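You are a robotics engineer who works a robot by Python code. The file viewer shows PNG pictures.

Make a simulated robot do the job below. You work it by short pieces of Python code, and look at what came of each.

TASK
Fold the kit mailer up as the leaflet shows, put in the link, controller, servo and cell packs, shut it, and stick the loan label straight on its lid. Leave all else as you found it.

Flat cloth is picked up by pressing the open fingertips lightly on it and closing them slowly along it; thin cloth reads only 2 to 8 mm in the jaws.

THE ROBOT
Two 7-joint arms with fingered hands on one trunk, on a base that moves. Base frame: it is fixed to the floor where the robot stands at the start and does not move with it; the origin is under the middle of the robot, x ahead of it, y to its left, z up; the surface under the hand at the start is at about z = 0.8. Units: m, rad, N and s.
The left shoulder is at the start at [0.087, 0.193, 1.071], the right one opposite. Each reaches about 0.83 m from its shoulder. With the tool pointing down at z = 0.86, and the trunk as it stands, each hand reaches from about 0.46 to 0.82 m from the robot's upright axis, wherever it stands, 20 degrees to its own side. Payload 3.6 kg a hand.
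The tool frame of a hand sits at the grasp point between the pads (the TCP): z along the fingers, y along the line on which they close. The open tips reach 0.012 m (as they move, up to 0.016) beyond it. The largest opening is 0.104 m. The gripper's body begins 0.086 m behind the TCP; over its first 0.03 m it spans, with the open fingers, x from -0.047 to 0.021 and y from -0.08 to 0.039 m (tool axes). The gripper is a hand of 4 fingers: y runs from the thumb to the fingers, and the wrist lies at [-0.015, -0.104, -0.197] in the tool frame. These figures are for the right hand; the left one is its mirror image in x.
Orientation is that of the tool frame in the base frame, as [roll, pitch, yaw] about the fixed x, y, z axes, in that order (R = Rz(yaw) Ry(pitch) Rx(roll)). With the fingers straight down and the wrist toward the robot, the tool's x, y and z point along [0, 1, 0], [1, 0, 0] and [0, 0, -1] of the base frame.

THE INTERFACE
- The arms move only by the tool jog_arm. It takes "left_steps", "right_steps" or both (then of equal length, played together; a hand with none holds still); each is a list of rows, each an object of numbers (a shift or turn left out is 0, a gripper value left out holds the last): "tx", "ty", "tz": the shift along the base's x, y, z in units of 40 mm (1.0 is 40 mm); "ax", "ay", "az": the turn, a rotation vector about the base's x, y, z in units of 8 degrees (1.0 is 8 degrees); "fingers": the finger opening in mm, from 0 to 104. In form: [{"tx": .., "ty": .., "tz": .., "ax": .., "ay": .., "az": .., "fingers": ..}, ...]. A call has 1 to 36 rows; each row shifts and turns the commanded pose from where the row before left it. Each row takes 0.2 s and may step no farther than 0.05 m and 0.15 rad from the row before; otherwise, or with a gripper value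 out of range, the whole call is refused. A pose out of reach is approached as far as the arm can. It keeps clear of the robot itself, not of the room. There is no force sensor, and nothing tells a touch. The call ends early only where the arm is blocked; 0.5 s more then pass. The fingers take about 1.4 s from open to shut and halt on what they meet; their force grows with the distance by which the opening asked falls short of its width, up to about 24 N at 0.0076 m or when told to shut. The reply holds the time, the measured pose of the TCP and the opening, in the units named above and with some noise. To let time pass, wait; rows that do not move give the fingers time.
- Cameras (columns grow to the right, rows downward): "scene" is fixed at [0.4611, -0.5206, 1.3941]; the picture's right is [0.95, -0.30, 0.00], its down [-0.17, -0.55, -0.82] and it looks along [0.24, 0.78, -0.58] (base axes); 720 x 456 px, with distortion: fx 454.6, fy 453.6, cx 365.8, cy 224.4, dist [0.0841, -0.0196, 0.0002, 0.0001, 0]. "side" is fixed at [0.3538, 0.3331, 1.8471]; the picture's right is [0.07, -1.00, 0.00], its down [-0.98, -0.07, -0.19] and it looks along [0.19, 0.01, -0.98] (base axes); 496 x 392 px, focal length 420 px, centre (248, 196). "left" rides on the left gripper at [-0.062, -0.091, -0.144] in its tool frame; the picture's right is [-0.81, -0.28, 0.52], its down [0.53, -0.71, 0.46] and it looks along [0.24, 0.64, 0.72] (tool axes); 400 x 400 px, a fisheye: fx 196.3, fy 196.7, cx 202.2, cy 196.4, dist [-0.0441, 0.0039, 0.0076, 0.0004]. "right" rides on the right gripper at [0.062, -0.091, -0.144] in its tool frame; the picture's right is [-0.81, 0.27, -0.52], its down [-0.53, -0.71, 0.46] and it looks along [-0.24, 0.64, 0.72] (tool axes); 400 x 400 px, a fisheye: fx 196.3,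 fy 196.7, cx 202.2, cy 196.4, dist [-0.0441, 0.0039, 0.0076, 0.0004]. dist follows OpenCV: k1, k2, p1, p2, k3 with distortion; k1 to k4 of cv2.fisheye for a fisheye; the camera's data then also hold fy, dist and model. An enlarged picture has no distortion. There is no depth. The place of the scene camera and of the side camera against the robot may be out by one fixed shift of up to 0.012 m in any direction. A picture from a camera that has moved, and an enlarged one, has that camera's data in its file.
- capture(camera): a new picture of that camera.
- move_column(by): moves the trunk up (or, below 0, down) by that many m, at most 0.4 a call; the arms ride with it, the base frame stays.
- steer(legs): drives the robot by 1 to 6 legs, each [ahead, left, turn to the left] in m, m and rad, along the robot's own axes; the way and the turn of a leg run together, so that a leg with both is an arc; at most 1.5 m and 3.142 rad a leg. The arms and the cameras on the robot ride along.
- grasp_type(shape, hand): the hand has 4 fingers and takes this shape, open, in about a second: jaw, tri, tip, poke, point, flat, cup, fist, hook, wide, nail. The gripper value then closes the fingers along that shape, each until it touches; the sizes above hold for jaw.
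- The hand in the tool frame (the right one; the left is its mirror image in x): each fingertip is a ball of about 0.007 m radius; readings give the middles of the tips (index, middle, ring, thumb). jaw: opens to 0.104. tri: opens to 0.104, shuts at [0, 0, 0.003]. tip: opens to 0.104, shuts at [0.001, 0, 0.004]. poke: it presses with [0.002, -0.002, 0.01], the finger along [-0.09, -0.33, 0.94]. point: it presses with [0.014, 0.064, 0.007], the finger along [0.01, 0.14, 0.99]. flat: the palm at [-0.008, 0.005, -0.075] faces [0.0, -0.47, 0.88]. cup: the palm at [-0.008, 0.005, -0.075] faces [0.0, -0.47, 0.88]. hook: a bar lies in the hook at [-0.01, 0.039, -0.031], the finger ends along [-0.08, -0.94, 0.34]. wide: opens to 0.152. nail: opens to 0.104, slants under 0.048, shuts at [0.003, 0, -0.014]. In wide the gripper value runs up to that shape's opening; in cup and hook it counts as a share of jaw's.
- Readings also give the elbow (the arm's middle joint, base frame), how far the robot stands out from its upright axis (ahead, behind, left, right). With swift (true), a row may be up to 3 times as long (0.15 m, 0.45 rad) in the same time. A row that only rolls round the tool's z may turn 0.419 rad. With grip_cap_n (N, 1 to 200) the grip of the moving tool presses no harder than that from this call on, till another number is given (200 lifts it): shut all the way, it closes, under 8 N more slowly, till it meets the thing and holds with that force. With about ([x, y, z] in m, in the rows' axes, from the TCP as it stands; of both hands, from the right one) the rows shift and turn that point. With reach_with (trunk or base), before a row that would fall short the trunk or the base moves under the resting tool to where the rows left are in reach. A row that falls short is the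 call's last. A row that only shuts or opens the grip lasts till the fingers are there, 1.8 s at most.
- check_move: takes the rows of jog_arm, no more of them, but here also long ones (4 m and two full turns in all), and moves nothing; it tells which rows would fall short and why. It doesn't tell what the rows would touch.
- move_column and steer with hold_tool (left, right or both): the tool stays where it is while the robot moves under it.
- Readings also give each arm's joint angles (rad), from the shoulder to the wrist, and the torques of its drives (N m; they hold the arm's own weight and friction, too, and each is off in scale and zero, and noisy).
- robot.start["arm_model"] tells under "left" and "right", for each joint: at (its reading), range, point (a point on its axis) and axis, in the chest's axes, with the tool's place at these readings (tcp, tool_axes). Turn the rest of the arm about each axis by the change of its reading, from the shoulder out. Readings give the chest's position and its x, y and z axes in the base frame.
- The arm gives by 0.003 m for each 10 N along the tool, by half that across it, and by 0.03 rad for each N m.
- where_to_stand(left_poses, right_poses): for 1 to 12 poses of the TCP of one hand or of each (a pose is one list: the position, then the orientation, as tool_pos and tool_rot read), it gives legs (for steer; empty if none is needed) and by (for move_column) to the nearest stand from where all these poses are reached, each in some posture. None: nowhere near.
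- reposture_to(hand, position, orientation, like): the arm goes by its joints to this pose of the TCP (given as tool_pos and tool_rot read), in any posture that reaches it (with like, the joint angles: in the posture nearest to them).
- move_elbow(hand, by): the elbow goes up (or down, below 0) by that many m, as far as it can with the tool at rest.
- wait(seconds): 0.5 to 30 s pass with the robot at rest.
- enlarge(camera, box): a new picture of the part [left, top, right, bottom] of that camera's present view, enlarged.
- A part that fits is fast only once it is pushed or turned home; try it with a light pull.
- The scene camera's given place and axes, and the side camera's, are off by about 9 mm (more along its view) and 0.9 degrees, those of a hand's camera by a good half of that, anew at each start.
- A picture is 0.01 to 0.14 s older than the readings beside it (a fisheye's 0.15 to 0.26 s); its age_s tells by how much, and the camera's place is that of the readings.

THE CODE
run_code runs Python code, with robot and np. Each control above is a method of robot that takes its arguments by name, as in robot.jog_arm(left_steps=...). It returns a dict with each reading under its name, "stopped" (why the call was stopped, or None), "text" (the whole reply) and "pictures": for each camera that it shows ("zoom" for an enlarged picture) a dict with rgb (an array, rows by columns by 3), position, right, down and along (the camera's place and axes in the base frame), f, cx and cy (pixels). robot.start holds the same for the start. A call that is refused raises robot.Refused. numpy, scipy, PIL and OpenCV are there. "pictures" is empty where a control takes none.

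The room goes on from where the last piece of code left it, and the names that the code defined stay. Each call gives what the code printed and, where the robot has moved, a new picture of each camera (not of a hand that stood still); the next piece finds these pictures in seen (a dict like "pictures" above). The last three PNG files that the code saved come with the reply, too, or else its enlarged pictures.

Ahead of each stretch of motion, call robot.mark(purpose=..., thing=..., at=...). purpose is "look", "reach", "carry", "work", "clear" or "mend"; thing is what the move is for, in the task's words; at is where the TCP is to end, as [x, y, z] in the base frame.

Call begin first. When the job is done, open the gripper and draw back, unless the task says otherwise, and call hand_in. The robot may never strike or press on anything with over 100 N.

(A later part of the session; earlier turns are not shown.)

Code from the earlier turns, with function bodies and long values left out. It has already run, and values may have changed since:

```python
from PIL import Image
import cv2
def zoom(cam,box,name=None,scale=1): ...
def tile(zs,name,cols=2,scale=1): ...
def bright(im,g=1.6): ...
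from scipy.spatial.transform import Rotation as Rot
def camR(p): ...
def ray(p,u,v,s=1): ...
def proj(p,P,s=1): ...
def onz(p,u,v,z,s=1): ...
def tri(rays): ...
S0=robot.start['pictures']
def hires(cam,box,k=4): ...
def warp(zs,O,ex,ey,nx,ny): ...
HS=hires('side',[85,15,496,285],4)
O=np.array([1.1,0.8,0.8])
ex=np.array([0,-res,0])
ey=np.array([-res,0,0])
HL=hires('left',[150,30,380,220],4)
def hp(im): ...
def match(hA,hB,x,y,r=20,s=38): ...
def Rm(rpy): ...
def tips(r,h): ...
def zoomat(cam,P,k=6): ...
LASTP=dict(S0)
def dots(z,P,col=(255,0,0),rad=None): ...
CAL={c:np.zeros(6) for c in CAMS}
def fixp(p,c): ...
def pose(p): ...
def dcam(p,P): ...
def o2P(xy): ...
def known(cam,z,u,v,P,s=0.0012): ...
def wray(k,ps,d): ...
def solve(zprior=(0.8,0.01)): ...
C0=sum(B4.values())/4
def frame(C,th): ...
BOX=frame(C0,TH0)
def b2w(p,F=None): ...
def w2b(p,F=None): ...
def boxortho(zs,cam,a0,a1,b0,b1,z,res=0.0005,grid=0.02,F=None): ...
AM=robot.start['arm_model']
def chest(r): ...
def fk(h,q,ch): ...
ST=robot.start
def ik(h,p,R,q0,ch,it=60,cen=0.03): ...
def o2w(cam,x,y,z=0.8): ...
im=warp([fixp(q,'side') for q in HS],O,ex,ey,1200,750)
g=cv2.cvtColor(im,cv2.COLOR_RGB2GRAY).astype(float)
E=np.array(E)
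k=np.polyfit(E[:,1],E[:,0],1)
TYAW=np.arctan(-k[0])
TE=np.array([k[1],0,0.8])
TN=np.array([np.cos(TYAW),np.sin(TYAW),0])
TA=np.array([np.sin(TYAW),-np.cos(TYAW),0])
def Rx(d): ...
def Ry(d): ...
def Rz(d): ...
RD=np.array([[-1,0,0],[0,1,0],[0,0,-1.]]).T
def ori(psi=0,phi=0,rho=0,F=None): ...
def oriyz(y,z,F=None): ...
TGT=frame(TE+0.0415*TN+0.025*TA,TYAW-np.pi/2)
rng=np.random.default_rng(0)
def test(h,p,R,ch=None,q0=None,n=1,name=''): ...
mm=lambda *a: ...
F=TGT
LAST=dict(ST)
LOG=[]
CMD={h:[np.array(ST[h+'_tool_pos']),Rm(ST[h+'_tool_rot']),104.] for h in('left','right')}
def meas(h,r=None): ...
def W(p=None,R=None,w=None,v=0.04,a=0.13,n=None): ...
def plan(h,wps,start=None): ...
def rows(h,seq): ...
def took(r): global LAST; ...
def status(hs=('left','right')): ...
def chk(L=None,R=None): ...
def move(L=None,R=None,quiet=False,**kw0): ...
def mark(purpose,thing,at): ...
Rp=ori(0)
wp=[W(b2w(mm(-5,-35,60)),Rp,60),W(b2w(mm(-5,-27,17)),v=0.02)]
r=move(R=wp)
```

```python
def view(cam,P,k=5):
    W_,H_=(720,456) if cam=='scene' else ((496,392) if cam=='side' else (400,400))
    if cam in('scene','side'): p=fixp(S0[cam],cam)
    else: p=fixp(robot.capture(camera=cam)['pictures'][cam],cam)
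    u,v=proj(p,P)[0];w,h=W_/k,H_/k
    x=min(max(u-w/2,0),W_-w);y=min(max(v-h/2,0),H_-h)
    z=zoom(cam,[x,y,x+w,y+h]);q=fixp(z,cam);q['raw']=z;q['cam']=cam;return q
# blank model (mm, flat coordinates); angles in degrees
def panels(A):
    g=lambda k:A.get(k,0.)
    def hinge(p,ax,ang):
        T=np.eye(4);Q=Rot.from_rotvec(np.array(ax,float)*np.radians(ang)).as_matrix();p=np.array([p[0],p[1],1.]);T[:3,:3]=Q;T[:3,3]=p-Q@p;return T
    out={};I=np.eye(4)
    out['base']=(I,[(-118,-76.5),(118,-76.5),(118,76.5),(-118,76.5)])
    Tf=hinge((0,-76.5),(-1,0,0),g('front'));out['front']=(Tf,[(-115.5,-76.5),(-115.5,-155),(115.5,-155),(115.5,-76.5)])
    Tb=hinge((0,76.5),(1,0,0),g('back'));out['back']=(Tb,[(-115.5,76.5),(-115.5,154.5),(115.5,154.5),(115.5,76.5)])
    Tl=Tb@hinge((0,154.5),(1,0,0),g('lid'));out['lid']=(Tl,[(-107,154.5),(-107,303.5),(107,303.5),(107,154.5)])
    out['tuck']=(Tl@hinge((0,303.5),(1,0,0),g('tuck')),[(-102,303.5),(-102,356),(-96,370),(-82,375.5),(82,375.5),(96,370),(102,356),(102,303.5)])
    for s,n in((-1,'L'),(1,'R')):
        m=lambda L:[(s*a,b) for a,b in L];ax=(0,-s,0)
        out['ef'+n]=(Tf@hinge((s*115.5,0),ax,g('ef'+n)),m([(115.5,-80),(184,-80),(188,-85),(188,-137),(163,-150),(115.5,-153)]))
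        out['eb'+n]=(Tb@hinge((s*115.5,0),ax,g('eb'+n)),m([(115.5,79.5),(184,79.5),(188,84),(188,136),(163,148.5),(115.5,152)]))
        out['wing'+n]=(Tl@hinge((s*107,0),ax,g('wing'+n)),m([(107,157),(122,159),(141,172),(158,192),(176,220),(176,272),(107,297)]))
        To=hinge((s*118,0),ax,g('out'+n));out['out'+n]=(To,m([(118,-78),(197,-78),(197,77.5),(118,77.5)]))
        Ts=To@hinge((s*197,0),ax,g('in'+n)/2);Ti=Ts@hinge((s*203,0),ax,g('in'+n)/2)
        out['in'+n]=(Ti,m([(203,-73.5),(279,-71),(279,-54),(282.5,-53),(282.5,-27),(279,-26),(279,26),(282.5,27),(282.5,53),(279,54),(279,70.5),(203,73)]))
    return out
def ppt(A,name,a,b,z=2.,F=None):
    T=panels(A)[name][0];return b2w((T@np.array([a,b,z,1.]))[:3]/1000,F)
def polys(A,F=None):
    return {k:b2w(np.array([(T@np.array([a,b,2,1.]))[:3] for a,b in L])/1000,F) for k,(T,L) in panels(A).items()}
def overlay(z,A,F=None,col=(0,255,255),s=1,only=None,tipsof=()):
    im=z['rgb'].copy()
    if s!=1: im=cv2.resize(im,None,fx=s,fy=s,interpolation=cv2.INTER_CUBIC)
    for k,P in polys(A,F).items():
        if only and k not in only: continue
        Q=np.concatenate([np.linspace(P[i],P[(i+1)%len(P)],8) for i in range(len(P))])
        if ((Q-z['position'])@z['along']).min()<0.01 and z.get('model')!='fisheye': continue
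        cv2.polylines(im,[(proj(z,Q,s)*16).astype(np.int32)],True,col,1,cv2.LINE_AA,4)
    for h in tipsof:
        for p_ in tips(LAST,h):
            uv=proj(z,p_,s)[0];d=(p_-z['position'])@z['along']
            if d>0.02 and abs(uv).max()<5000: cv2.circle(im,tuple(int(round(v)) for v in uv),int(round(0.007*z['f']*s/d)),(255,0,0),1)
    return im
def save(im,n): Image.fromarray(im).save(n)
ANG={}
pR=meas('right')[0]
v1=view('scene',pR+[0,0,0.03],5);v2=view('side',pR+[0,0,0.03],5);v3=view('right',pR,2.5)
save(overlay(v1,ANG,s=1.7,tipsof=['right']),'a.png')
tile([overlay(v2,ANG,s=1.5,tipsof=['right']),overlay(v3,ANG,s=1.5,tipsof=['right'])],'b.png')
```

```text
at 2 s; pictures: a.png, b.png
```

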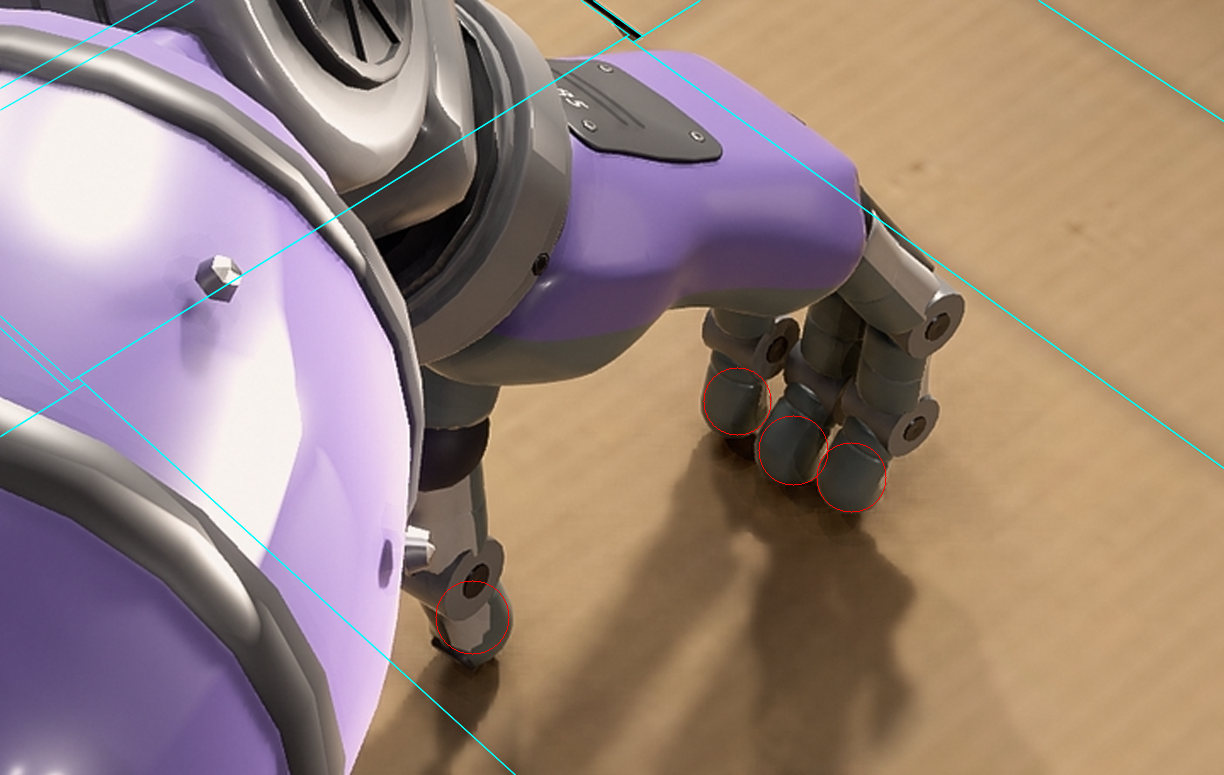

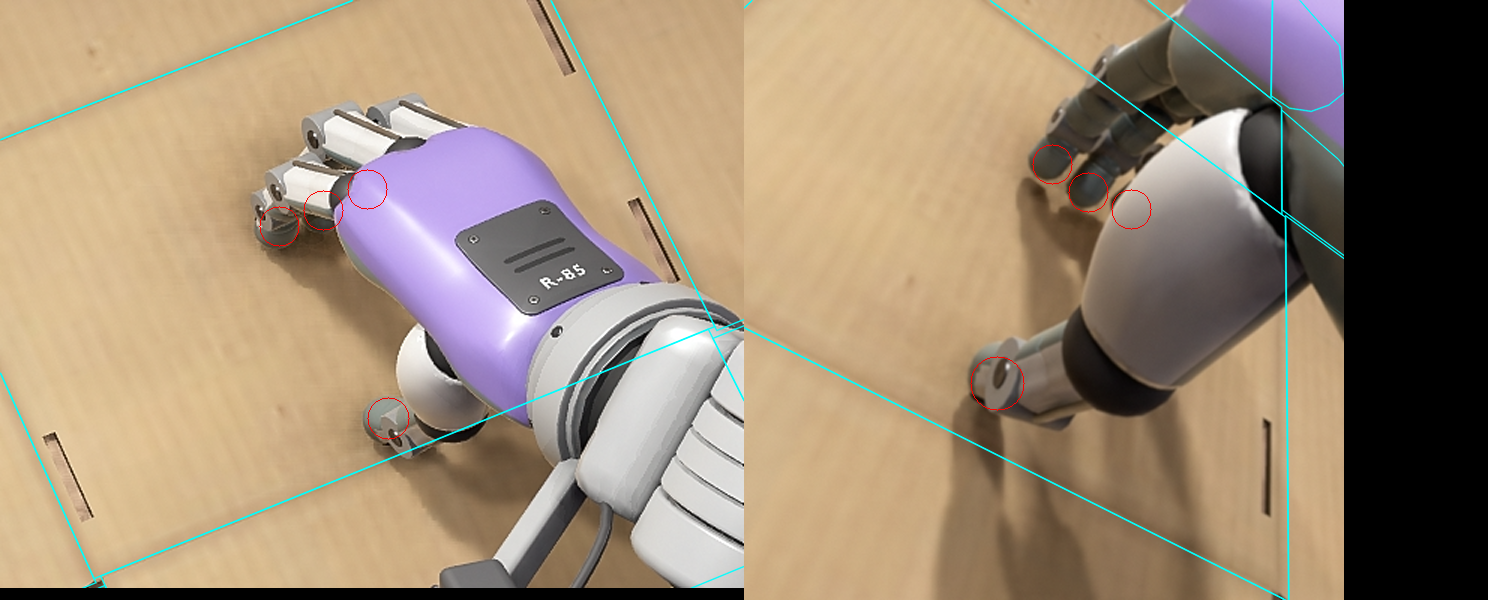

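```python
mark('work','kit mailer',b2w(mm(-5,-27,10.5),TGT))
r=move(R=[W(b2w(mm(-5,-27,10.5)),v=0.004)]);print(LAST['right_fingertips'],LAST['right_joint torques']);print(w2b(tips(LAST,'right'))*1000)
r=move(R=[W(b2w(mm(-5,-27,10.5),TGT),ori(0,F=TGT),v=0.012)]);print(LAST['right_fingertips'],LAST['right_joint torques'])
z=fixp(zoom('side',[270,60,496,300]),'side');save(overlay(z,ANG,TGT,s=2.2),'a.png')
```

```text
right box [ -5.1 -27.   15.4] err(box) [-0.1  0.   4.9] rot err [ 0.1  0.1 -0. ] w 0.0594 q [ 2.07  0.54 -1.63  1.7  -2.16  1.01 -2.25]
t 3.3 stopped None
[[0.0065, 0.0351, 0.0039], [-0.0109, 0.0371, 0.0041], [-0.0267, 0.0378, -0.0001], [0.0002, -0.038, 0.0033]] [11.82, -0.33, 4.99, 0.19, -0.01, 0.1, -0.07]
[[-11.6177   8.1293  11.5975]
 [  5.7821  10.1293  11.3853]
 [ 21.5863  10.8179  15.5713]
 [ -5.3196 -64.9722  12.0017]]
right box [ -50.2 -119.1   14.8] err(box) [-1.4  1.   4.3] rot err [ 0.7 -0.1  0.1] w 0.0624 q [ 2.03  0.58 -1.64  2.14 -2.4   1.4  -1.7 ]
t 5.7 stopped None
[[0.0058, 0.0362, 0.0047], [-0.0107, 0.0373, 0.0028], [-0.0267, 0.0378, -0.0001], [0.0013, -0.0395, 0.0029]] [10.75, -0.15, 5.27, 0.81, 0.39, 0.31, -0.04]
at 6 s; pictures: scene, right, side, a.png
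```

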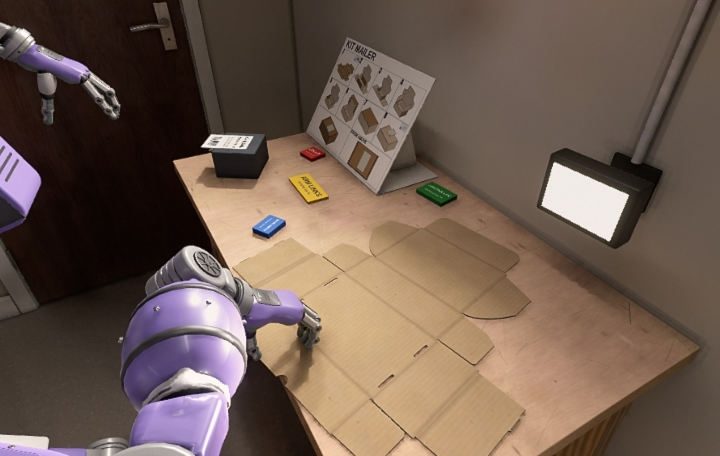

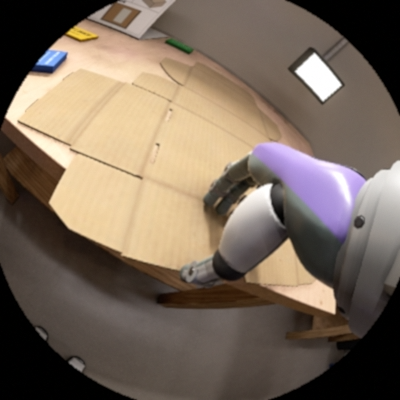

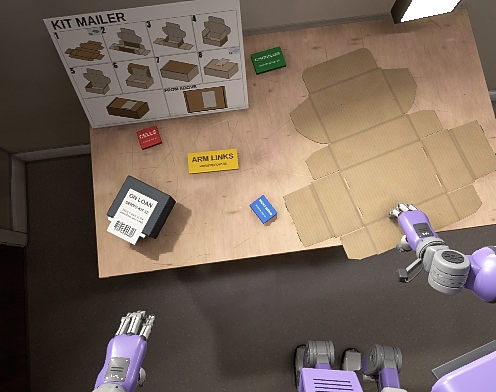

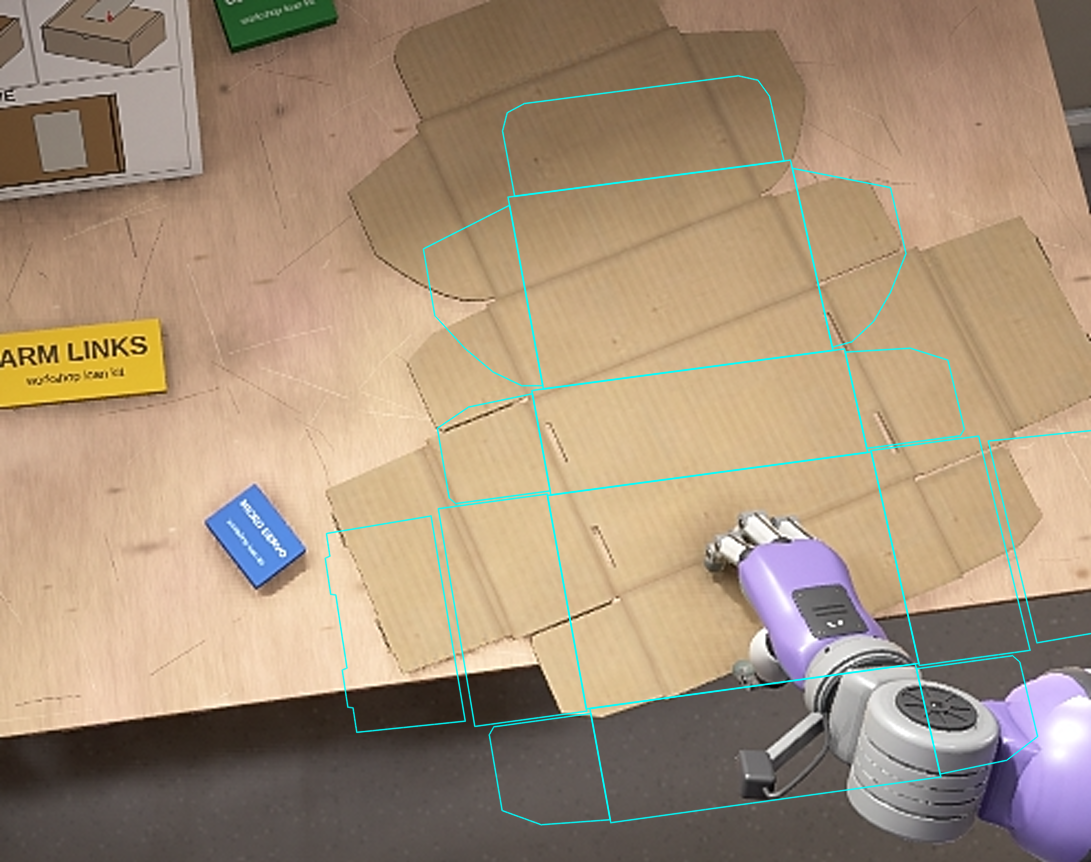

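```python
def shape(h,s):
    r=robot.grasp_type(shape=s,hand=h);took(r);CMD[h][2]=104. if s!='wide' else 152.
    print(h,s,LAST[h+'_grip_width'],(np.array(LAST[h+'_fingertips'])*1000).round(1).tolist(),r['stopped'])
p=b2w(mm(-25,-125,42));mark('mend','kit mailer',p)
move(R=[W(CMD['right'][0]+[0,0,0.015]),W(p,ori(-3,-12))])
shape('right','flat')
mark('reach','kit mailer back wall',meas('left')[0])
shape('left','point')
pL=meas('left')[0];pR=meas('right')[0]
v1=view('scene',pL+[0,0,0.04],4);v2=view('side',pL+[0,0,0.03],5);v3=view('left',pL+[0,0,0.02],2.2)
tile([overlay(v,{},only=['x'],tipsof=['left']) for v in(v1,v2,v3)],'a.png',2,1.1)
v1=view('scene',pR+[0.04,0,0.03],4);v2=view('side',pR+[0.03,0,0.03],4);v3=view('right',pR+[0.02,0,0.02],2.2)
tile([overlay(v,{},only=['x'],tipsof=['right']) for v in(v1,v2,v3)],'b.png',2,1.1)
```

```text
right box [ -25.7 -125.7   42.7] err(box) [-0.7 -0.7  0.7] rot err [-0.1  0.2  0.2] w 0.0589 q [ 2.12  0.63 -1.57  1.98 -1.97  1.32 -2.14]
t 6.9 stopped None
right flat 0.0959 [[11.2, 92.7, -21.3], [-11.5, 100.2, -13.7], [-31.7, 93.8, -21.5], [45.8, 54.4, -46.5]] None
left point 0.0001 [[-14.2, 63.2, 0.7], [10.0, -7.9, -55.9], [25.8, -10.6, -59.4], [-17.1, 33.9, -27.5]] None
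at 9 s; pictures: scene, right, left, side, a.png, b.png
```

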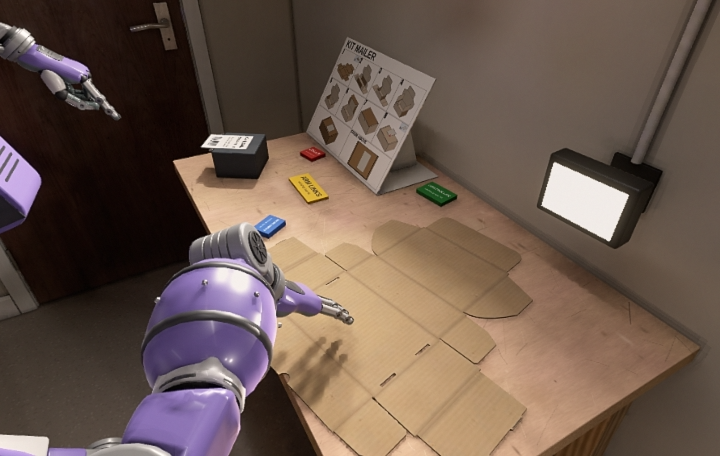

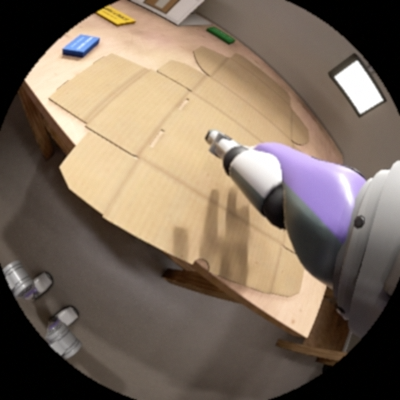

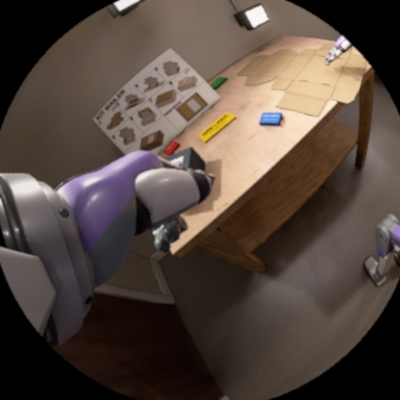

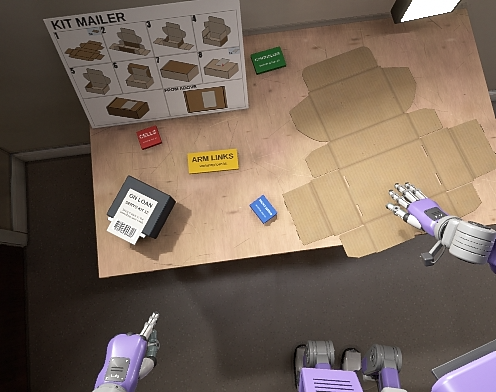

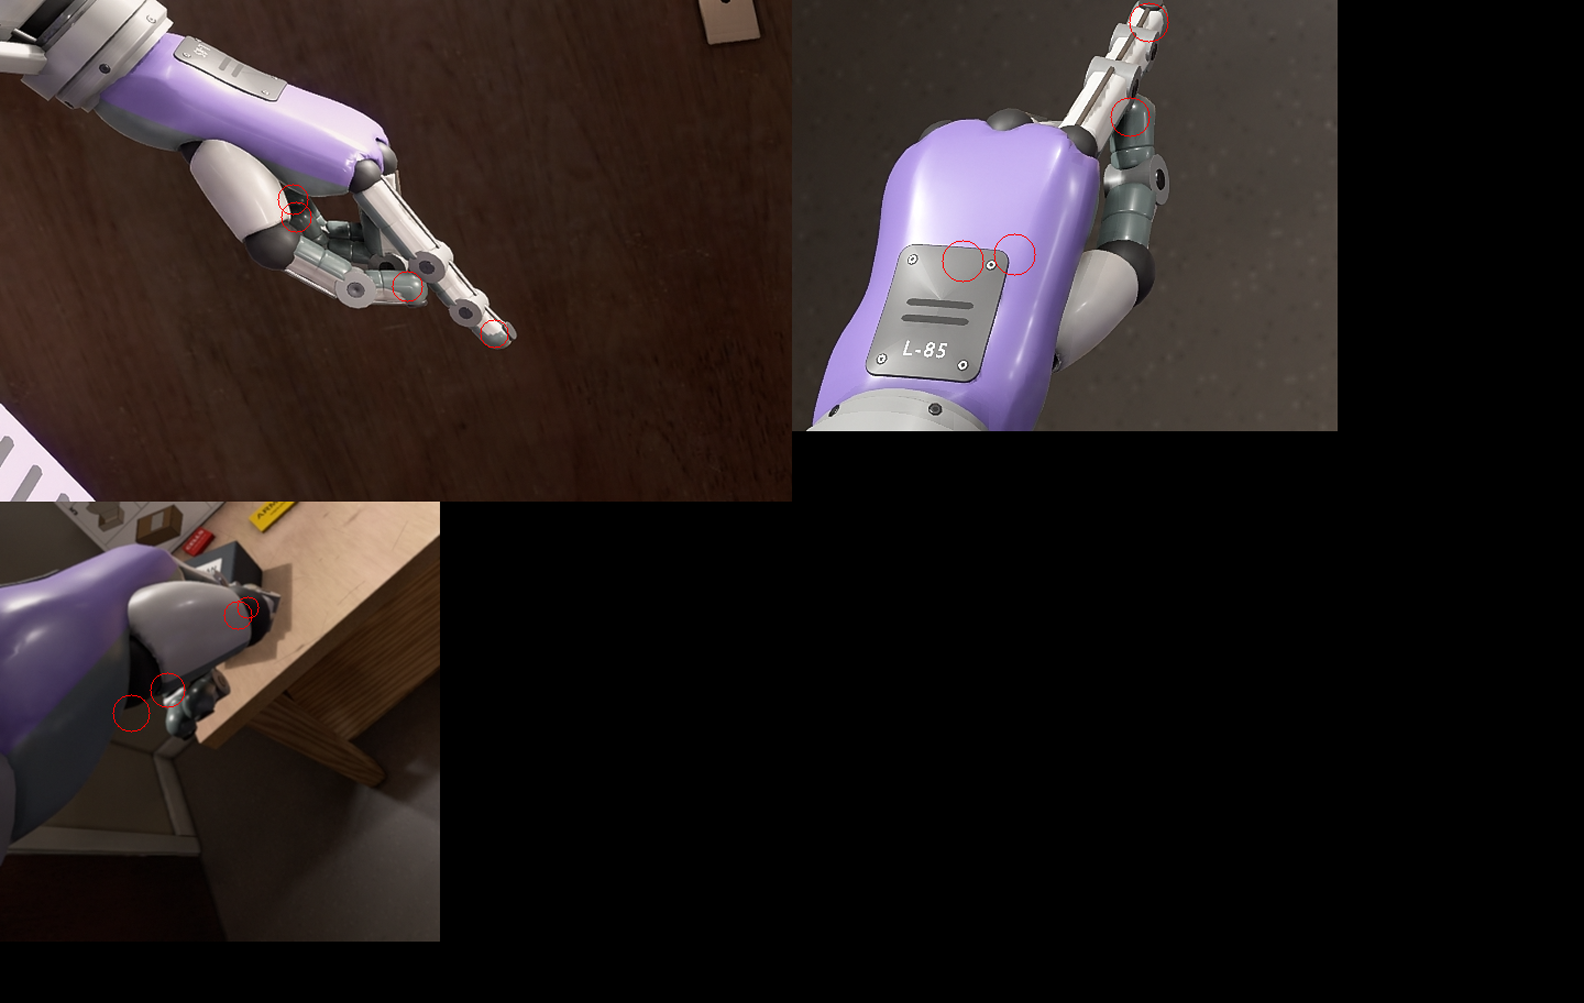

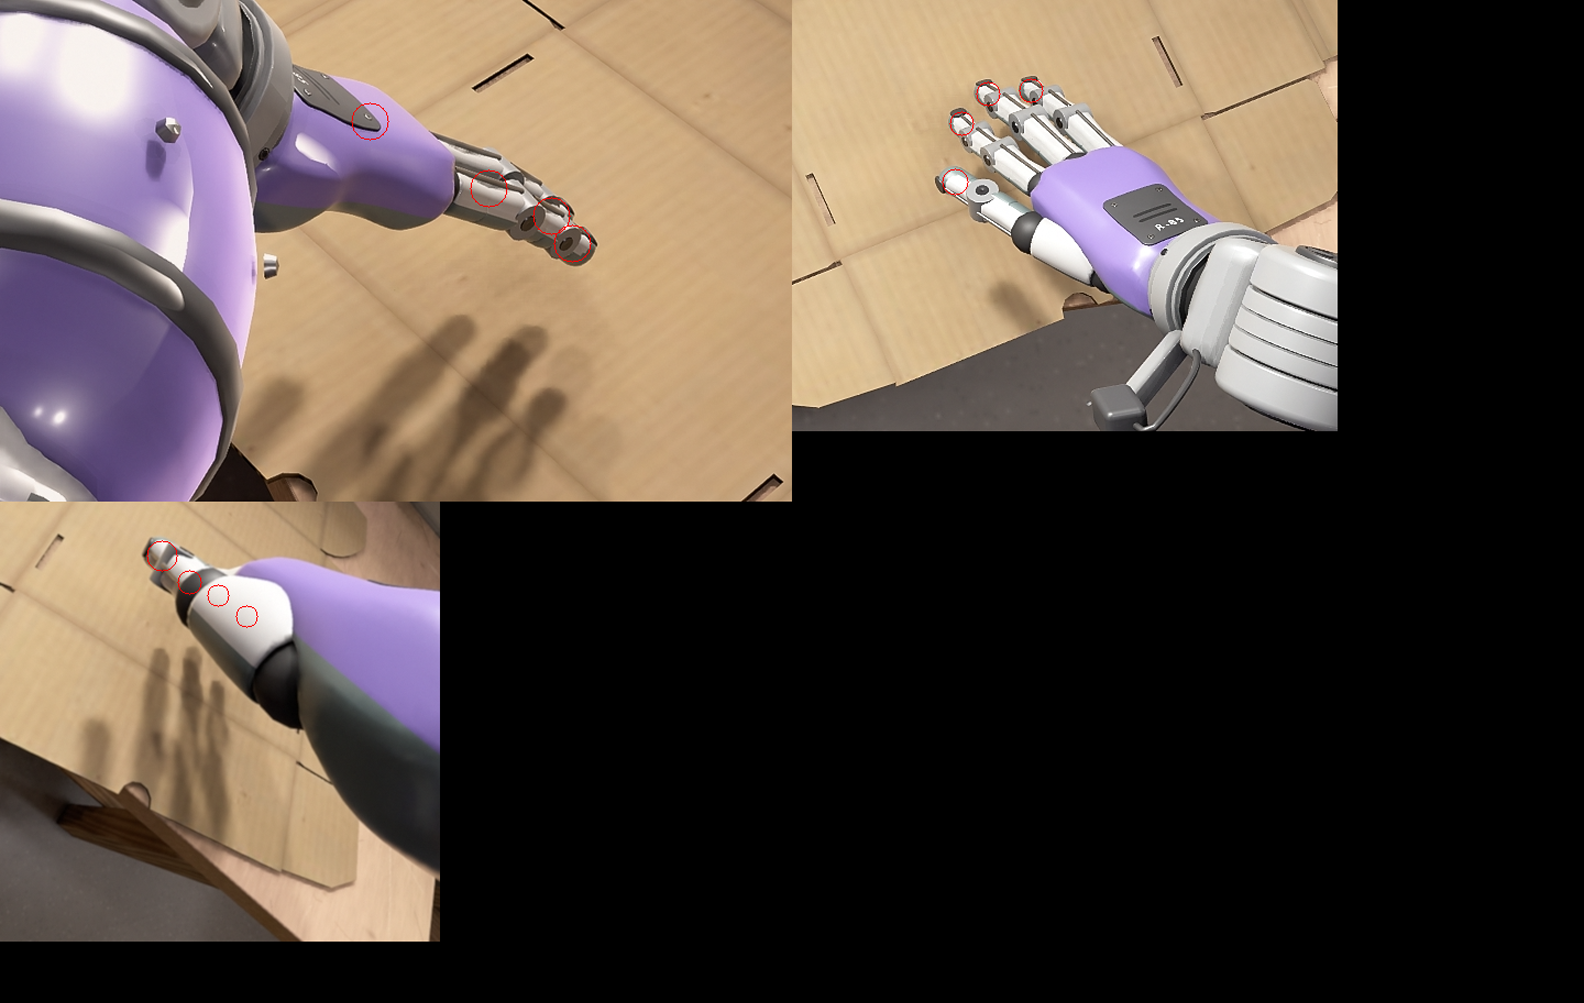

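```python
pL,RL=meas('left')
vA=view('scene',pL+[-0.04,0,0.07],3.2);vB=view('side',pL+[-0.04,0,0.06],3.2)
def toolgrid(z,h,xplane,s):
    p,R=meas(h)
    im=warp([z],p+R@np.array([xplane,-0.15,-0.24]),R[:,1]*0.0004,R[:,2]*0.0004,700,680)
    for y in range(-140,130,20):
        cv2.putText(im,str(y),(int((y+150)/0.4)-12,12),0,0.35,(255,255,0),1)
        for zz in range(-220,30,20):
            cv2.drawMarker(im,(int((y+150)/0.4),int((zz+240)/0.4)),(0,255,0),cv2.MARKER_CROSS,5,1);cv2.putText(im,str(zz),(0,int((zz+240)/0.4)+4),0,0.35,(255,255,0),1)
    return im
tile([toolgrid(vA,'left',-0.014,1),cv2.resize(vB['rgb'],None,fx=1.7,fy=1.7)],'a.png')
def toolpt(z,u,v,h,x=None,zz=None,s=1):
    p,R=meas(h);o,d=ray(z,u,v,s);o=(o-p)@R;d=d@R
    t=(x-o[0])/d[0] if x is not None else (zz-o[2])/d[2]
    return (o+t*d)*1000
```

```text
at 9 s; pictures: a.png
```

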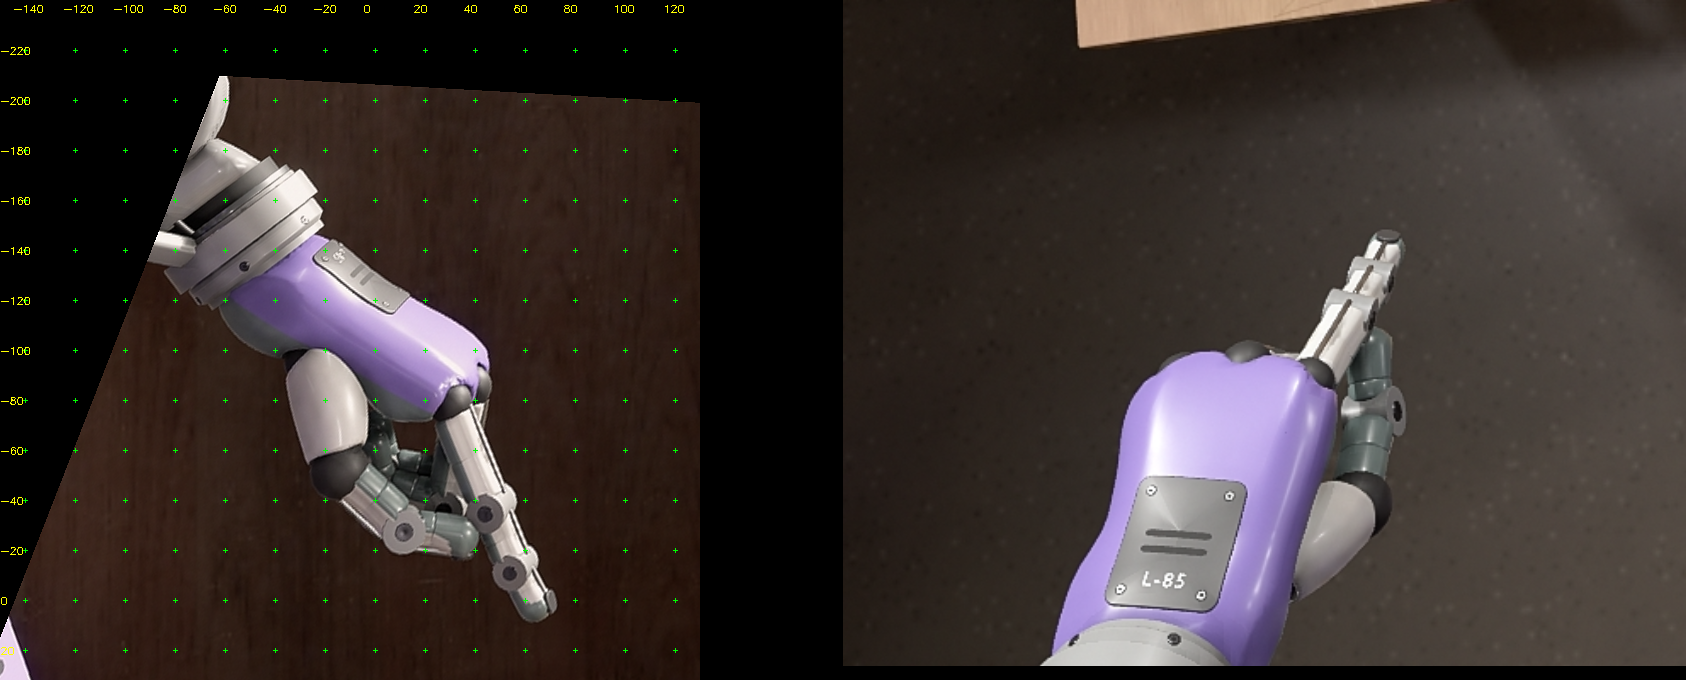

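```python
KNU=np.array([[8,30,-79],[-11,32,-83],[-29,29,-80.]]);FL=np.array([[42,26,18.5],[46,29,19],[42,27,18.5]])
def jawtips(w):
    y=w/2+7.3;return np.array([[5.5,y,3.2],[-10.8,y,4.2],[-27.5,y+0.7,0],[0.3,-y,2.8]])
TIPS={'flat':np.array([[11.2,92.7,-21.3],[-11.5,100.2,-13.7],[-31.7,93.8,-21.5],[45.8,54.4,-46.5]]),
      'point':np.array([[14.2,63.2,0.7],[-10,-7.9,-55.9],[-25.8,-10.6,-59.4],[17.1,33.9,-27.5]])}
_sc={}
def spheres(sh,w=104):
    key=(sh,round(w) if sh=='jaw' else 0)
    if key in _sc: return _sc[key]
    T=jawtips(w) if sh=='jaw' else TIPS[sh];S=[]
    for i in range(3):
        K=KNU[i];l=FL[i];d=T[i]-K;D=np.hypot(d[1],d[2])
        be=np.linspace(0,2.0,200);ee=l[0]+l[1]*np.exp(1j*be)+l[2]*np.exp(1j*1.7*be);j=np.argmin(abs(abs(ee)-D));b_=be[j]
        r0=np.exp(1j*(np.angle(d[1]+1j*d[2])-np.angle(ee[j])))*D/abs(ee[j])
        J=[0,l[0]*r0,(l[0]+l[1]*np.exp(1j*b_))*r0,ee[j]*r0];fr=[0,.48,.78,1]
        J=[K+np.array([d[0]*f,c.real,c.imag]) for c,f in zip(np.array(J,complex),fr)]
        S.append([*T[i],7,i])
        for a,b,n,r in((0,1,4,9.5),(1,2,3,9),(2,3,1,8.5)):
            for t in np.arange(n)/n: S.append([*(J[a]+(J[b]-J[a])*t),r,10+i])
    K=np.array([6,-25,-95.]);d=T[3]-K;D=np.linalg.norm(d);e1=d/D
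    o=np.array([0.6,-0.6,0.3]) if sh=='flat' else np.array([0,-1,0.2]);e2=o-e1*(o@e1);e2/=np.linalg.norm(e2)
    be=np.linspace(0,1.6,100);ee=46+36*np.exp(-1j*be)+24*np.exp(-2j*be);j=np.argmin(abs(abs(ee)-D));r0=np.exp(-1j*np.angle(ee[j]))*D/abs(ee[j])
    J=[K+c.real*e1+c.imag*e2 for c in np.array([0,46*r0,(46+36*np.exp(-1j*be[j]))*r0,ee[j]*r0],complex)]
    S.append([*T[3],7,3])
    for a,b,n,r in((0,1,3,15),(1,2,4,10.5),(2,3,2,9)):
        for t in np.arange(n)/n: S.append([*(J[a]+(J[b]-J[a])*t),r,13])
    for x in(-29,-11,6):
        for y,z,r in((22,-88,16),(2,-99,18),(-20,-111,18)): S.append([x,y,z,r,20])
    S+=[[-13,-40,-120,29,20],[-15,-62,-141,40,21],[-15,-83,-169,42,21],[-15,-104,-197,48,21],[66,-98,-152,22,22],[38,-84,-150,12,22]]
    _sc[key]=np.array(S,float);return _sc[key]
def mir(h,v):
    v=np.array(v,float).copy()
    if h=='left': v[...,0]*=-1
    return v
def hand_w(h,p,R,sh,w=104):
    S=spheres(sh,w);return p+mir(h,S[:,:3])@R.T/1000,S[:,3],S[:,4].astype(int)
def pdist(Pb,T,L):
    q=(Pb-T[:3,3])@T[:3,:3];L=np.array(L,float);A_=L;B_=np.roll(L,-1,0);e=B_-A_
    d=q[:,None,:2]-A_[None];t=np.clip((d*e).sum(2)/(e*e).sum(1),0,1);de=np.linalg.norm(d-t[...,None]*e,axis=2).min(1)
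    y=q[:,1:2];c=((A_[:,1]>y)!=(B_[:,1]>y))&(q[:,0:1]<A_[:,0]+(y-A_[:,1])*e[:,0]/np.where(e[:,1]==0,1e-9,e[:,1]))
    de[c.sum(1)%2==1]=0
    return np.hypot(de,q[:,2]-1)-1
def tabledist(P):
    n=(P-TE)@TN*1000;a=(P-TE)@TA*1000;z=(P[:,2]-0.8)*1000
    d=np.c_[-n,a-342,z];return np.where((d>0).any(1),np.linalg.norm(np.maximum(d,0),axis=1),d.max(1))
def clear(h,p,R,sh,A,w=104,F=None,lim=8,other=None):
    P,r,g=hand_w(h,p,R,sh,w);Pb=w2b(P,F)*1000;out={}
    for k,(T,L) in panels(A).items():
        d=pdist(Pb,T,L)-r
        for gg in set(g[d<lim]): out[(k,int(gg))]=round(float(d[g==gg].min()),1)
    d=tabledist(P)-r
    if d.min()<lim: out[('table',int(g[d.argmin()]))]=round(float(d.min()),1)
    if other:
        P2,r2,g2=hand_w(*other);D=np.linalg.norm(P[:,None]-P2[None],axis=2)*1000-r[:,None]-r2[None];i,j=np.unravel_index(D.argmin(),D.shape)
        if D.min()<30: out[('hand',int(g[i]),int(g2[j]))]=round(float(D.min()),1)
    return out
def drawhand(im,z,h,p,R,sh,w=104,s=1):
    P,r,g=hand_w(h,p,R,sh,w)
    for p_,r_,uv in zip(P,r,proj(z,P,s)):
        d=(p_-z['position'])@z['along']
        if d>0.02 and abs(uv).max()<5000: cv2.circle(im,tuple(int(round(v)) for v in uv),int(round(r_/1000*z['f']*s/d)),(255,0,0),1)
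    return im
pR,RR=meas('right');v1=view('scene',pR+[0.0,0,0.06],3);v2=view('side',pR+[0.0,0,0.06],3.5)
tile([drawhand(vA['rgb'].copy(),vA,'left',pL,RL,'point'),drawhand(vB['rgb'].copy(),vB,'left',pL,RL,'point'),drawhand(v1['rgb'].copy(),v1,'right',pR,RR,'flat'),drawhand(v2['rgb'].copy(),v2,'right',pR,RR,'flat')],'a.png')
def at_tip(h,P,R,sh,i,w=104):
    T=jawtips(w) if sh=='jaw' else TIPS[sh];return np.array(P)-R@mir(h,T[i])/1000
FT=np.array([0,0.72,0.694]);NT=np.array([0,-0.694,0.72])
def orifn(f,n,F=None,ft=FT):
    """finger direction f and palm normal n in the box frame"""
    F=F or BOX;f=np.array(f,float);f/=np.linalg.norm(f);n=np.array(n,float);n-=f*(n@f);n/=np.linalg.norm(n)
    ft=ft/np.linalg.norm(ft);nt=np.array([0,-ft[2],ft[1]])
    return F[1]@np.array([np.cross(f,n),f,n]).T@np.array([[1,0,0],ft,nt])
def paddle(th,F,r=55,a=-104,sig=None,pit=None):
    t=np.radians(th);er=np.array([0,np.cos(t),np.sin(t)]);N=np.array([0,-np.sin(t),np.cos(t)])
    sig=np.interp(th,[15,45,130],[8,-4,-4]) if sig is None else sig;pit=np.interp(th,[15,60,100],[0,10,20]) if pit is None else pit
    f=np.array([1,0,0])*np.cos(np.radians(pit))-er*np.sin(np.radians(pit))-N*np.tan(np.radians(sig))
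    R=orifn(f,N,F);P=b2w((np.array([a,76.5,1])+r*er-8*N)/1000,F)
    return at_tip('left',P,R,'flat',1),R
q=LAST['left_joint angles'];ch=chest(LAST)
Rl=ori(-25,0);pl=at_tip('left',b2w(mm(-160,0,9)),Rl,'flat',1);q=test('left',pl,Rl,ch,q,name='press')
Rr=ori(5,0,F=TGT);pr=at_tip('right',b2w(mm(0,-20,9),TGT),Rr,'flat',1)
for th in(20,30,45,60,75,90,105,120,135):
    p,R=paddle(th,TGT);q=test('left',p,R,ch,q,name=str(th));print('   ',clear('left',p,R,'flat',{'back':th},F=TGT,lim=3,other=('right',pr,Rr,'flat')),clear('right',pr,Rr,'flat',{'back':th},F=TGT,lim=3))
```

```text
press left err 0.000 marg 0.13 [-0.68  2.37  0.93  2.39  0.7  -1.23  1.87] elb [0.32 0.39 1.12] wr [0.35 0.14 0.99]
20 left err 0.216 marg 0.02 [-1.13  2.22  1.74  1.16  2.84 -1.14  0.8 ] elb [0.3  0.42 1.04] wr [0.58 0.38 1.04]
    {('back', 0): -0.9, ('back', 1): -0.0, ('back', 2): 0.1, ('back', 11): 0.9, ('lid', 0): 2.1, ('ebL', 0): -0.3, ('ebL', 2): 0.2, ('ebL', 10): -1.7, ('ebL', 11): -8.8, ('ebL', 12): -10.1, ('wingL', 0): -0.0, ('wingL', 3): -2.0, ('table', 12): -2.2} {('base', 1): 0.0, ('table', 1): 2.0}
30 left err 0.209 marg 0.02 [-1.13  2.26  1.76  1.08  2.84 -1.27  0.64] elb [0.31 0.41 1.04] wr [0.59 0.39 1.04]
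    {('back', 0): -0.1, ('back', 1): -0.0, ('back', 2): 0.8, ('back', 11): 1.8, ('lid', 0): 2.1, ('ebL', 0): 0.6, ('ebL', 2): 0.8, ('ebL', 10): 2.8, ('ebL', 11): -3.1, ('ebL', 12): -4.8, ('wingL', 0): 0.5, ('wingL', 3): -5.9, ('wingL', 13): 0.8, ('table', 21): -3.5} {('base', 1): 0.0, ('table', 1): 2.0}
45 left err 0.183 marg 0.02 [-1.13  2.34  1.76  0.93  2.84 -1.48  0.42] elb [0.32 0.4  1.04] wr [0.61 0.39 1.03]
    {('back', 0): 1.0, ('back', 1): 0.0, ('back', 2): 1.9, ('lid', 0): 2.3, ('ebL', 0): 2.2, ('ebL', 2): 1.9, ('ebL', 11): 0.4, ('ebL', 12): 3.0, ('wingL', 0): 1.3, ('wingL', 3): -4.3, ('wingL', 13): -6.8, ('table', 21): -0.4} {('base', 1): 0.0, ('table', 1): 2.0}
60 left err 0.130 marg 0.02 [-1.13  2.31  1.65  1.    2.84 -1.45  0.22] elb [0.32 0.4  1.04] wr [0.6  0.38 1.01]
    {('back', 0): 1.1, ('back', 1): 0.0, ('back', 2): 2.0, ('lid', 0): 1.7, ('ebL', 0): 2.9, ('ebL', 2): 1.9, ('ebL', 11): 0.4, ('ebL', 12): 3.0, ('wingL', 0): 1.2, ('wingL', 3): -4.3, ('wingL', 13): -8.6} {('base', 1): 0.0, ('table', 1): 2.0}
75 left err 0.078 marg 0.02 [-1.13  2.24  1.54  1.16  2.84 -1.33  0.02] elb [0.3  0.42 1.04] wr [0.58 0.37 0.98]
    {('back', 0): 1.1, ('back', 1): 0.0, ('back', 2): 2.3, ('back', 11): 2.9, ('lid', 0): 1.2, ('ebL', 2): 1.9, ('ebL', 11): 0.4, ('ebL', 12): 3.0, ('wingL', 0): 1.1, ('wingL', 3): -4.3, ('wingL', 13): -8.6} {('base', 1): 0.0, ('table', 1): 2.0}
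90 left err 0.028 marg 0.02 [-1.13  2.14  1.44  1.39  2.84 -1.15 -0.15] elb [0.28 0.44 1.04] wr [0.54 0.36 0.96]
    {('back', 0): 1.2, ('back', 1): -0.0, ('back', 2): 2.7, ('back', 11): 2.7, ('lid', 0): 1.0, ('ebL', 2): 1.9, ('ebL', 11): 0.4, ('ebL', 12): 3.0, ('wingL', 0): 1.0, ('wingL', 3): -4.3, ('wingL', 13): -8.6} {('base', 1): 0.0, ('table', 1): 2.0}
105 left err 0.002 marg 0.02 [-1.08  2.04  1.31  1.61  2.84 -0.92 -0.35] elb [0.25 0.46 1.05] wr [0.5  0.35 0.95]
    {('back', 0): 1.2, ('back', 1): 0.0, ('back', 2): 2.9, ('back', 11): 2.5, ('lid', 0): 1.0, ('ebL', 2): 1.9, ('ebL', 11): 0.4, ('ebL', 12): 3.0, ('wingL', 0): 1.1, ('wingL', 3): -4.3, ('wingL', 13): -8.6} {('base', 1): 0.0, ('table', 1): 2.0}
120 left err 0.001 marg 0.02 [-1.05  1.96  1.23  1.76  2.84 -0.73 -0.62] elb [0.23 0.47 1.05] wr [0.46 0.34 0.94]
    {('back', 0): 1.2, ('back', 1): 0.0, ('back', 2): 2.9, ('back', 11): 2.5, ('lid', 0): 1.0, ('ebL', 2): 1.9, ('ebL', 11): 0.4, ('ebL', 12): 3.0, ('wingL', 0): 1.1, ('wingL', 3): -4.3, ('wingL', 13): -8.6} {('base', 1): 0.0, ('table', 1): 2.0}
135 left err 0.004 marg 0.02 [-1.13  1.9   1.26  1.87  2.84 -0.55 -0.92] elb [0.21 0.48 1.04] wr [0.43 0.34 0.92]
    {('back', 0): 1.2, ('back', 1): 0.0, ('back', 2): 2.9, ('back', 11): 2.5, ('lid', 0): 1.0, ('ebL', 2): 1.9, ('ebL', 11): 0.4, ('ebL', 12): 3.0, ('wingL', 0): 1.1, ('wingL', 3): -4.3, ('wingL', 13): -8.6} {('base', 1): 0.0, ('table', 1): 2.0}
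at 9 s; pictures: a.png
```

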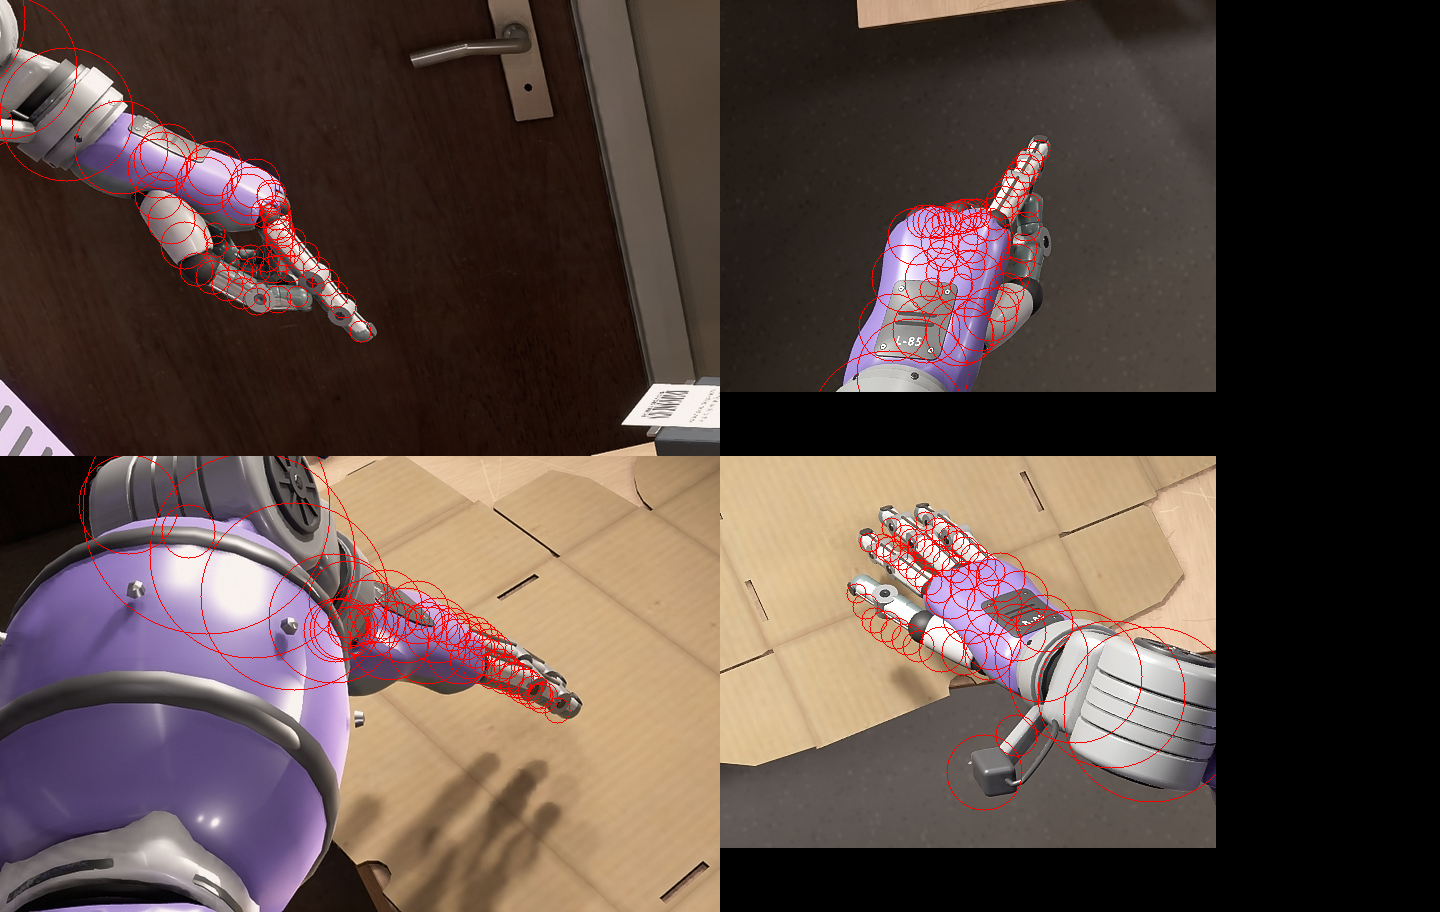

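```python
def rotm(a,t):
    a=np.array(a,float);a/=np.linalg.norm(a);K=np.array([[0,-a[2],a[1]],[a[2],0,-a[0]],[-a[1],a[0],0]]);return np.eye(3)+np.sin(t)*K+(1-np.cos(t))*K@K
def sub1(a,p,q):
    p=p-a*(a@p);q=q-a*(a@q);return np.arctan2(a@np.cross(p,q),p@q)
def sub2(a1,a2,p,q):
    c=a1@a2;al=(c*(a2@p)-a1@q)/(c*c-1);be=(c*(a1@q)-a2@p)/(c*c-1);x=np.cross(a1,a2);g2=(p@p-al*al-be*be-2*al*be*c)/(x@x)
    if g2<0: return []
    return [(sub1(a1,z,q),sub1(a2,p,z)) for z in(al*a1+be*a2+s*np.sqrt(g2)*x for s in(1,-1))]
def split3(a1,a2,a3,R):
    out=[]
    for t1,t2 in sub2(a1,a2,a3,R@a3):
        Q=(rotm(a1,t1)@rotm(a2,t2)).T@R;v=np.cross(a3,a2);out.append((t1,t2,sub1(a3,v,Q@v)))
    return out
def allik(h,p,R,ch=None,step=15):
    ch=ch or chest(LAST);m=AM[h];A=np.array(m['axis']);A/=np.linalg.norm(A,axis=1,keepdims=True);P=np.array(m['point']);at=np.array(m['at']);rg=np.array(m['range'])
    Rt=ch[1].T@R@np.array(m['tool_axes']);Wt=ch[1].T@(p-ch[0])+Rt@(P[5]-m['tcp']);S=P[1];D=np.linalg.norm(Wt-S)
    q4=np.linspace(0.3,2.513,60)
    if ('d',h) not in _sc: _sc[('d',h)]=np.array([np.linalg.norm(P[3]+rotm(A[3],t-at[3])@(P[5]-P[3])-S) for t in q4])
    d=_sc[('d',h)]
    if D>d.max() or D<d.min(): return []
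    t4=np.interp(-D,-d,q4)-at[3];R4=rotm(A[3],t4);w0=P[3]+R4@(P[5]-P[3])-S;w0/=np.linalg.norm(w0);u=(Wt-S)/D
    ax=np.cross(w0,u);R0=rotm(ax,np.arccos(np.clip(w0@u,-1,1)));e=R0@(P[3]-S);R0=rotm(u,sub1(u,e,ch[1].T@np.array([0,0,-1.])))@R0
    out=[];sg=1 if h=='left' else -1
    for sw in range(-30,151,step):
        Rs=rotm(u,sg*np.radians(sw))@R0
        for s3 in split3(A[0],A[1],A[2],Rs):
            for w3 in split3(A[4],A[5],A[6],(Rs@R4).T@Rt):
                q=at+np.r_[s3,t4,w3];mid=rg.mean(1);q=(q-mid+np.pi)%(2*np.pi)-np.pi+mid
                mg=np.min(np.minimum(q-rg[:,0],rg[:,1]-q))
                if mg>0: out.append((sw,mg,q,ch[0]+ch[1]@(S+Rs@(P[3]-S))))
    return out
def brief(h,p,R,name='',ch=None):
    s=allik(h,p,R,ch);txt=name+' wr '+str((p+R@mir(h,[-.015,-.104,-.197])).round(2))
    for sg in(1,-1):
        t=[x for x in s if x[2][5]*sg>0]
        if t: b=max(t,key=lambda x:x[1]);txt+=' | q6%s sw %d..%d best %d m%.2f %s'%('+' if sg>0 else '-',t[0][0],t[-1][0],b[0],b[1],b[2].round(1))
    print(txt)
def paddle(th,F,r=55,a=-104,sig=None,pit=None):
    t=np.radians(th);er=np.array([0,np.cos(t),np.sin(t)]);N=np.array([0,-np.sin(t),np.cos(t)])
    sig=np.interp(th,[15,60,80],[20,0,-5]) if sig is None else sig;pit=np.interp(th,[15,60,100],[0,18,25]) if pit is None else pit
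    f=np.array([1,0,0])*np.cos(np.radians(pit))-er*np.sin(np.radians(pit))-N*np.tan(np.radians(sig))
    R=orifn(f,N,F);P=b2w((np.array([a,76.5,1])+r*er-8*N)/1000,F)
    return at_tip('left',P,R,'flat',1),R
brief('left',*meas('left'),'now');brief('left',pl,Rl,'press')
for th in(20,45,75,105,135): brief('left',*paddle(th,TGT),str(th))
Rl=ori(-35,0);Rl2=ori(-35,0,F=TGT)
wl=[W(at_tip('left',b2w(mm(-160,0,50)),Rl,'flat',1),Rl),W(at_tip('left',b2w(mm(-160,0,7),TGT),Rl2,'flat',1),Rl2)]
Rm_=orifn([1,0.2,-0.6],[0,-1,0],TGT)
wl+=[W(at_tip('left',b2w(mm(-195,80,70),TGT),Rm_,'flat',1),Rm_),W(*paddle(18,TGT,a=-200))]+[W(*paddle(t,TGT)) for t in(20,45,75,105,135)]
r=chk(L=wl)
```

```text
now wr [0.1  0.55 1.21] | q6+ sw 45..90 best 60 m0.18 [-0.7  0.8  2.   2.  -1.3  1.6  2.8] | q6- sw 45..90 best 60 m0.41 [-0.7  0.8  2.   2.   1.9 -1.6 -0.3]
press wr [0.35 0.14 0.99] | q6+ sw 45..120 best 60 m0.13 [ 1.3  0.8 -0.9  2.4 -2.7  1.7 -2. ] | q6- sw -15..120 best -15 m0.13 [ 0.7 -0.3 -0.1  2.4 -0.3 -1.9 -0.1]
20 wr [0.55 0.36 0.9 ] | q6+ sw -15..150 best 75 m0.96 [ 1.5  0.9 -1.   1.3 -0.5  1.  -2. ] | q6- sw -15..150 best 45 m0.73 [ 1.2  0.6 -0.4  1.3  2.1 -1.3  1.4]
45 wr [0.57 0.37 0.9 ] | q6+ sw 0..120 best 60 m0.59 [ 1.4  0.7 -0.7  1.1 -0.7  1.4 -2.3] | q6- sw 0..150 best 45 m0.48 [ 1.3  0.6 -0.4  1.1  2.2 -1.5  0.9]
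75 wr [0.57 0.36 0.94] | q6+ sw 15..150 best 45 m0.35 [ 1.4  0.6 -0.4  1.2 -1.1  1.7 -2.6] | q6- sw 15..150 best 60 m0.48 [ 1.5  0.8 -0.7  1.2  2.3 -1.5  0.4]
105 wr [0.5  0.34 0.97] | q6+ sw 15..150 best 120 m0.36 [-0.6  2.2  0.7  1.6 -0.   0.9  2.6] | q6- sw 15..150 best 60 m0.72 [ 1.2  0.9 -0.5  1.6  2.  -1.3  0.2]
135 wr [0.42 0.33 0.94] | q6+ sw 0..150 best 105 m0.56 [ 2.1  1.3 -2.   2.  -0.5  0.5  2.4] | q6- sw 0..150 best 45 m0.56 [ 0.8  0.7 -0.1  2.   1.6 -1.2 -0.1]
57 rows: left hand would fall short: row 4, 5, 6, 7, 8, 9 (row 4: joint 4 at its end (1 is at the shoulder); short by 0.064 m and 0.017 rad; another posture of the arm reaches the last pose; with reach_with the robot looks for a place from which the rows are in reach)
left fingertips at the last pose, as now bent (base frame): [[0.493, 0.092, 0.843], [0.462, 0.181, 0.855], [0.47, 0.192, 0.847], [0.474, 0.124, 0.861]]
at 9 s; pictures: scene, side
```

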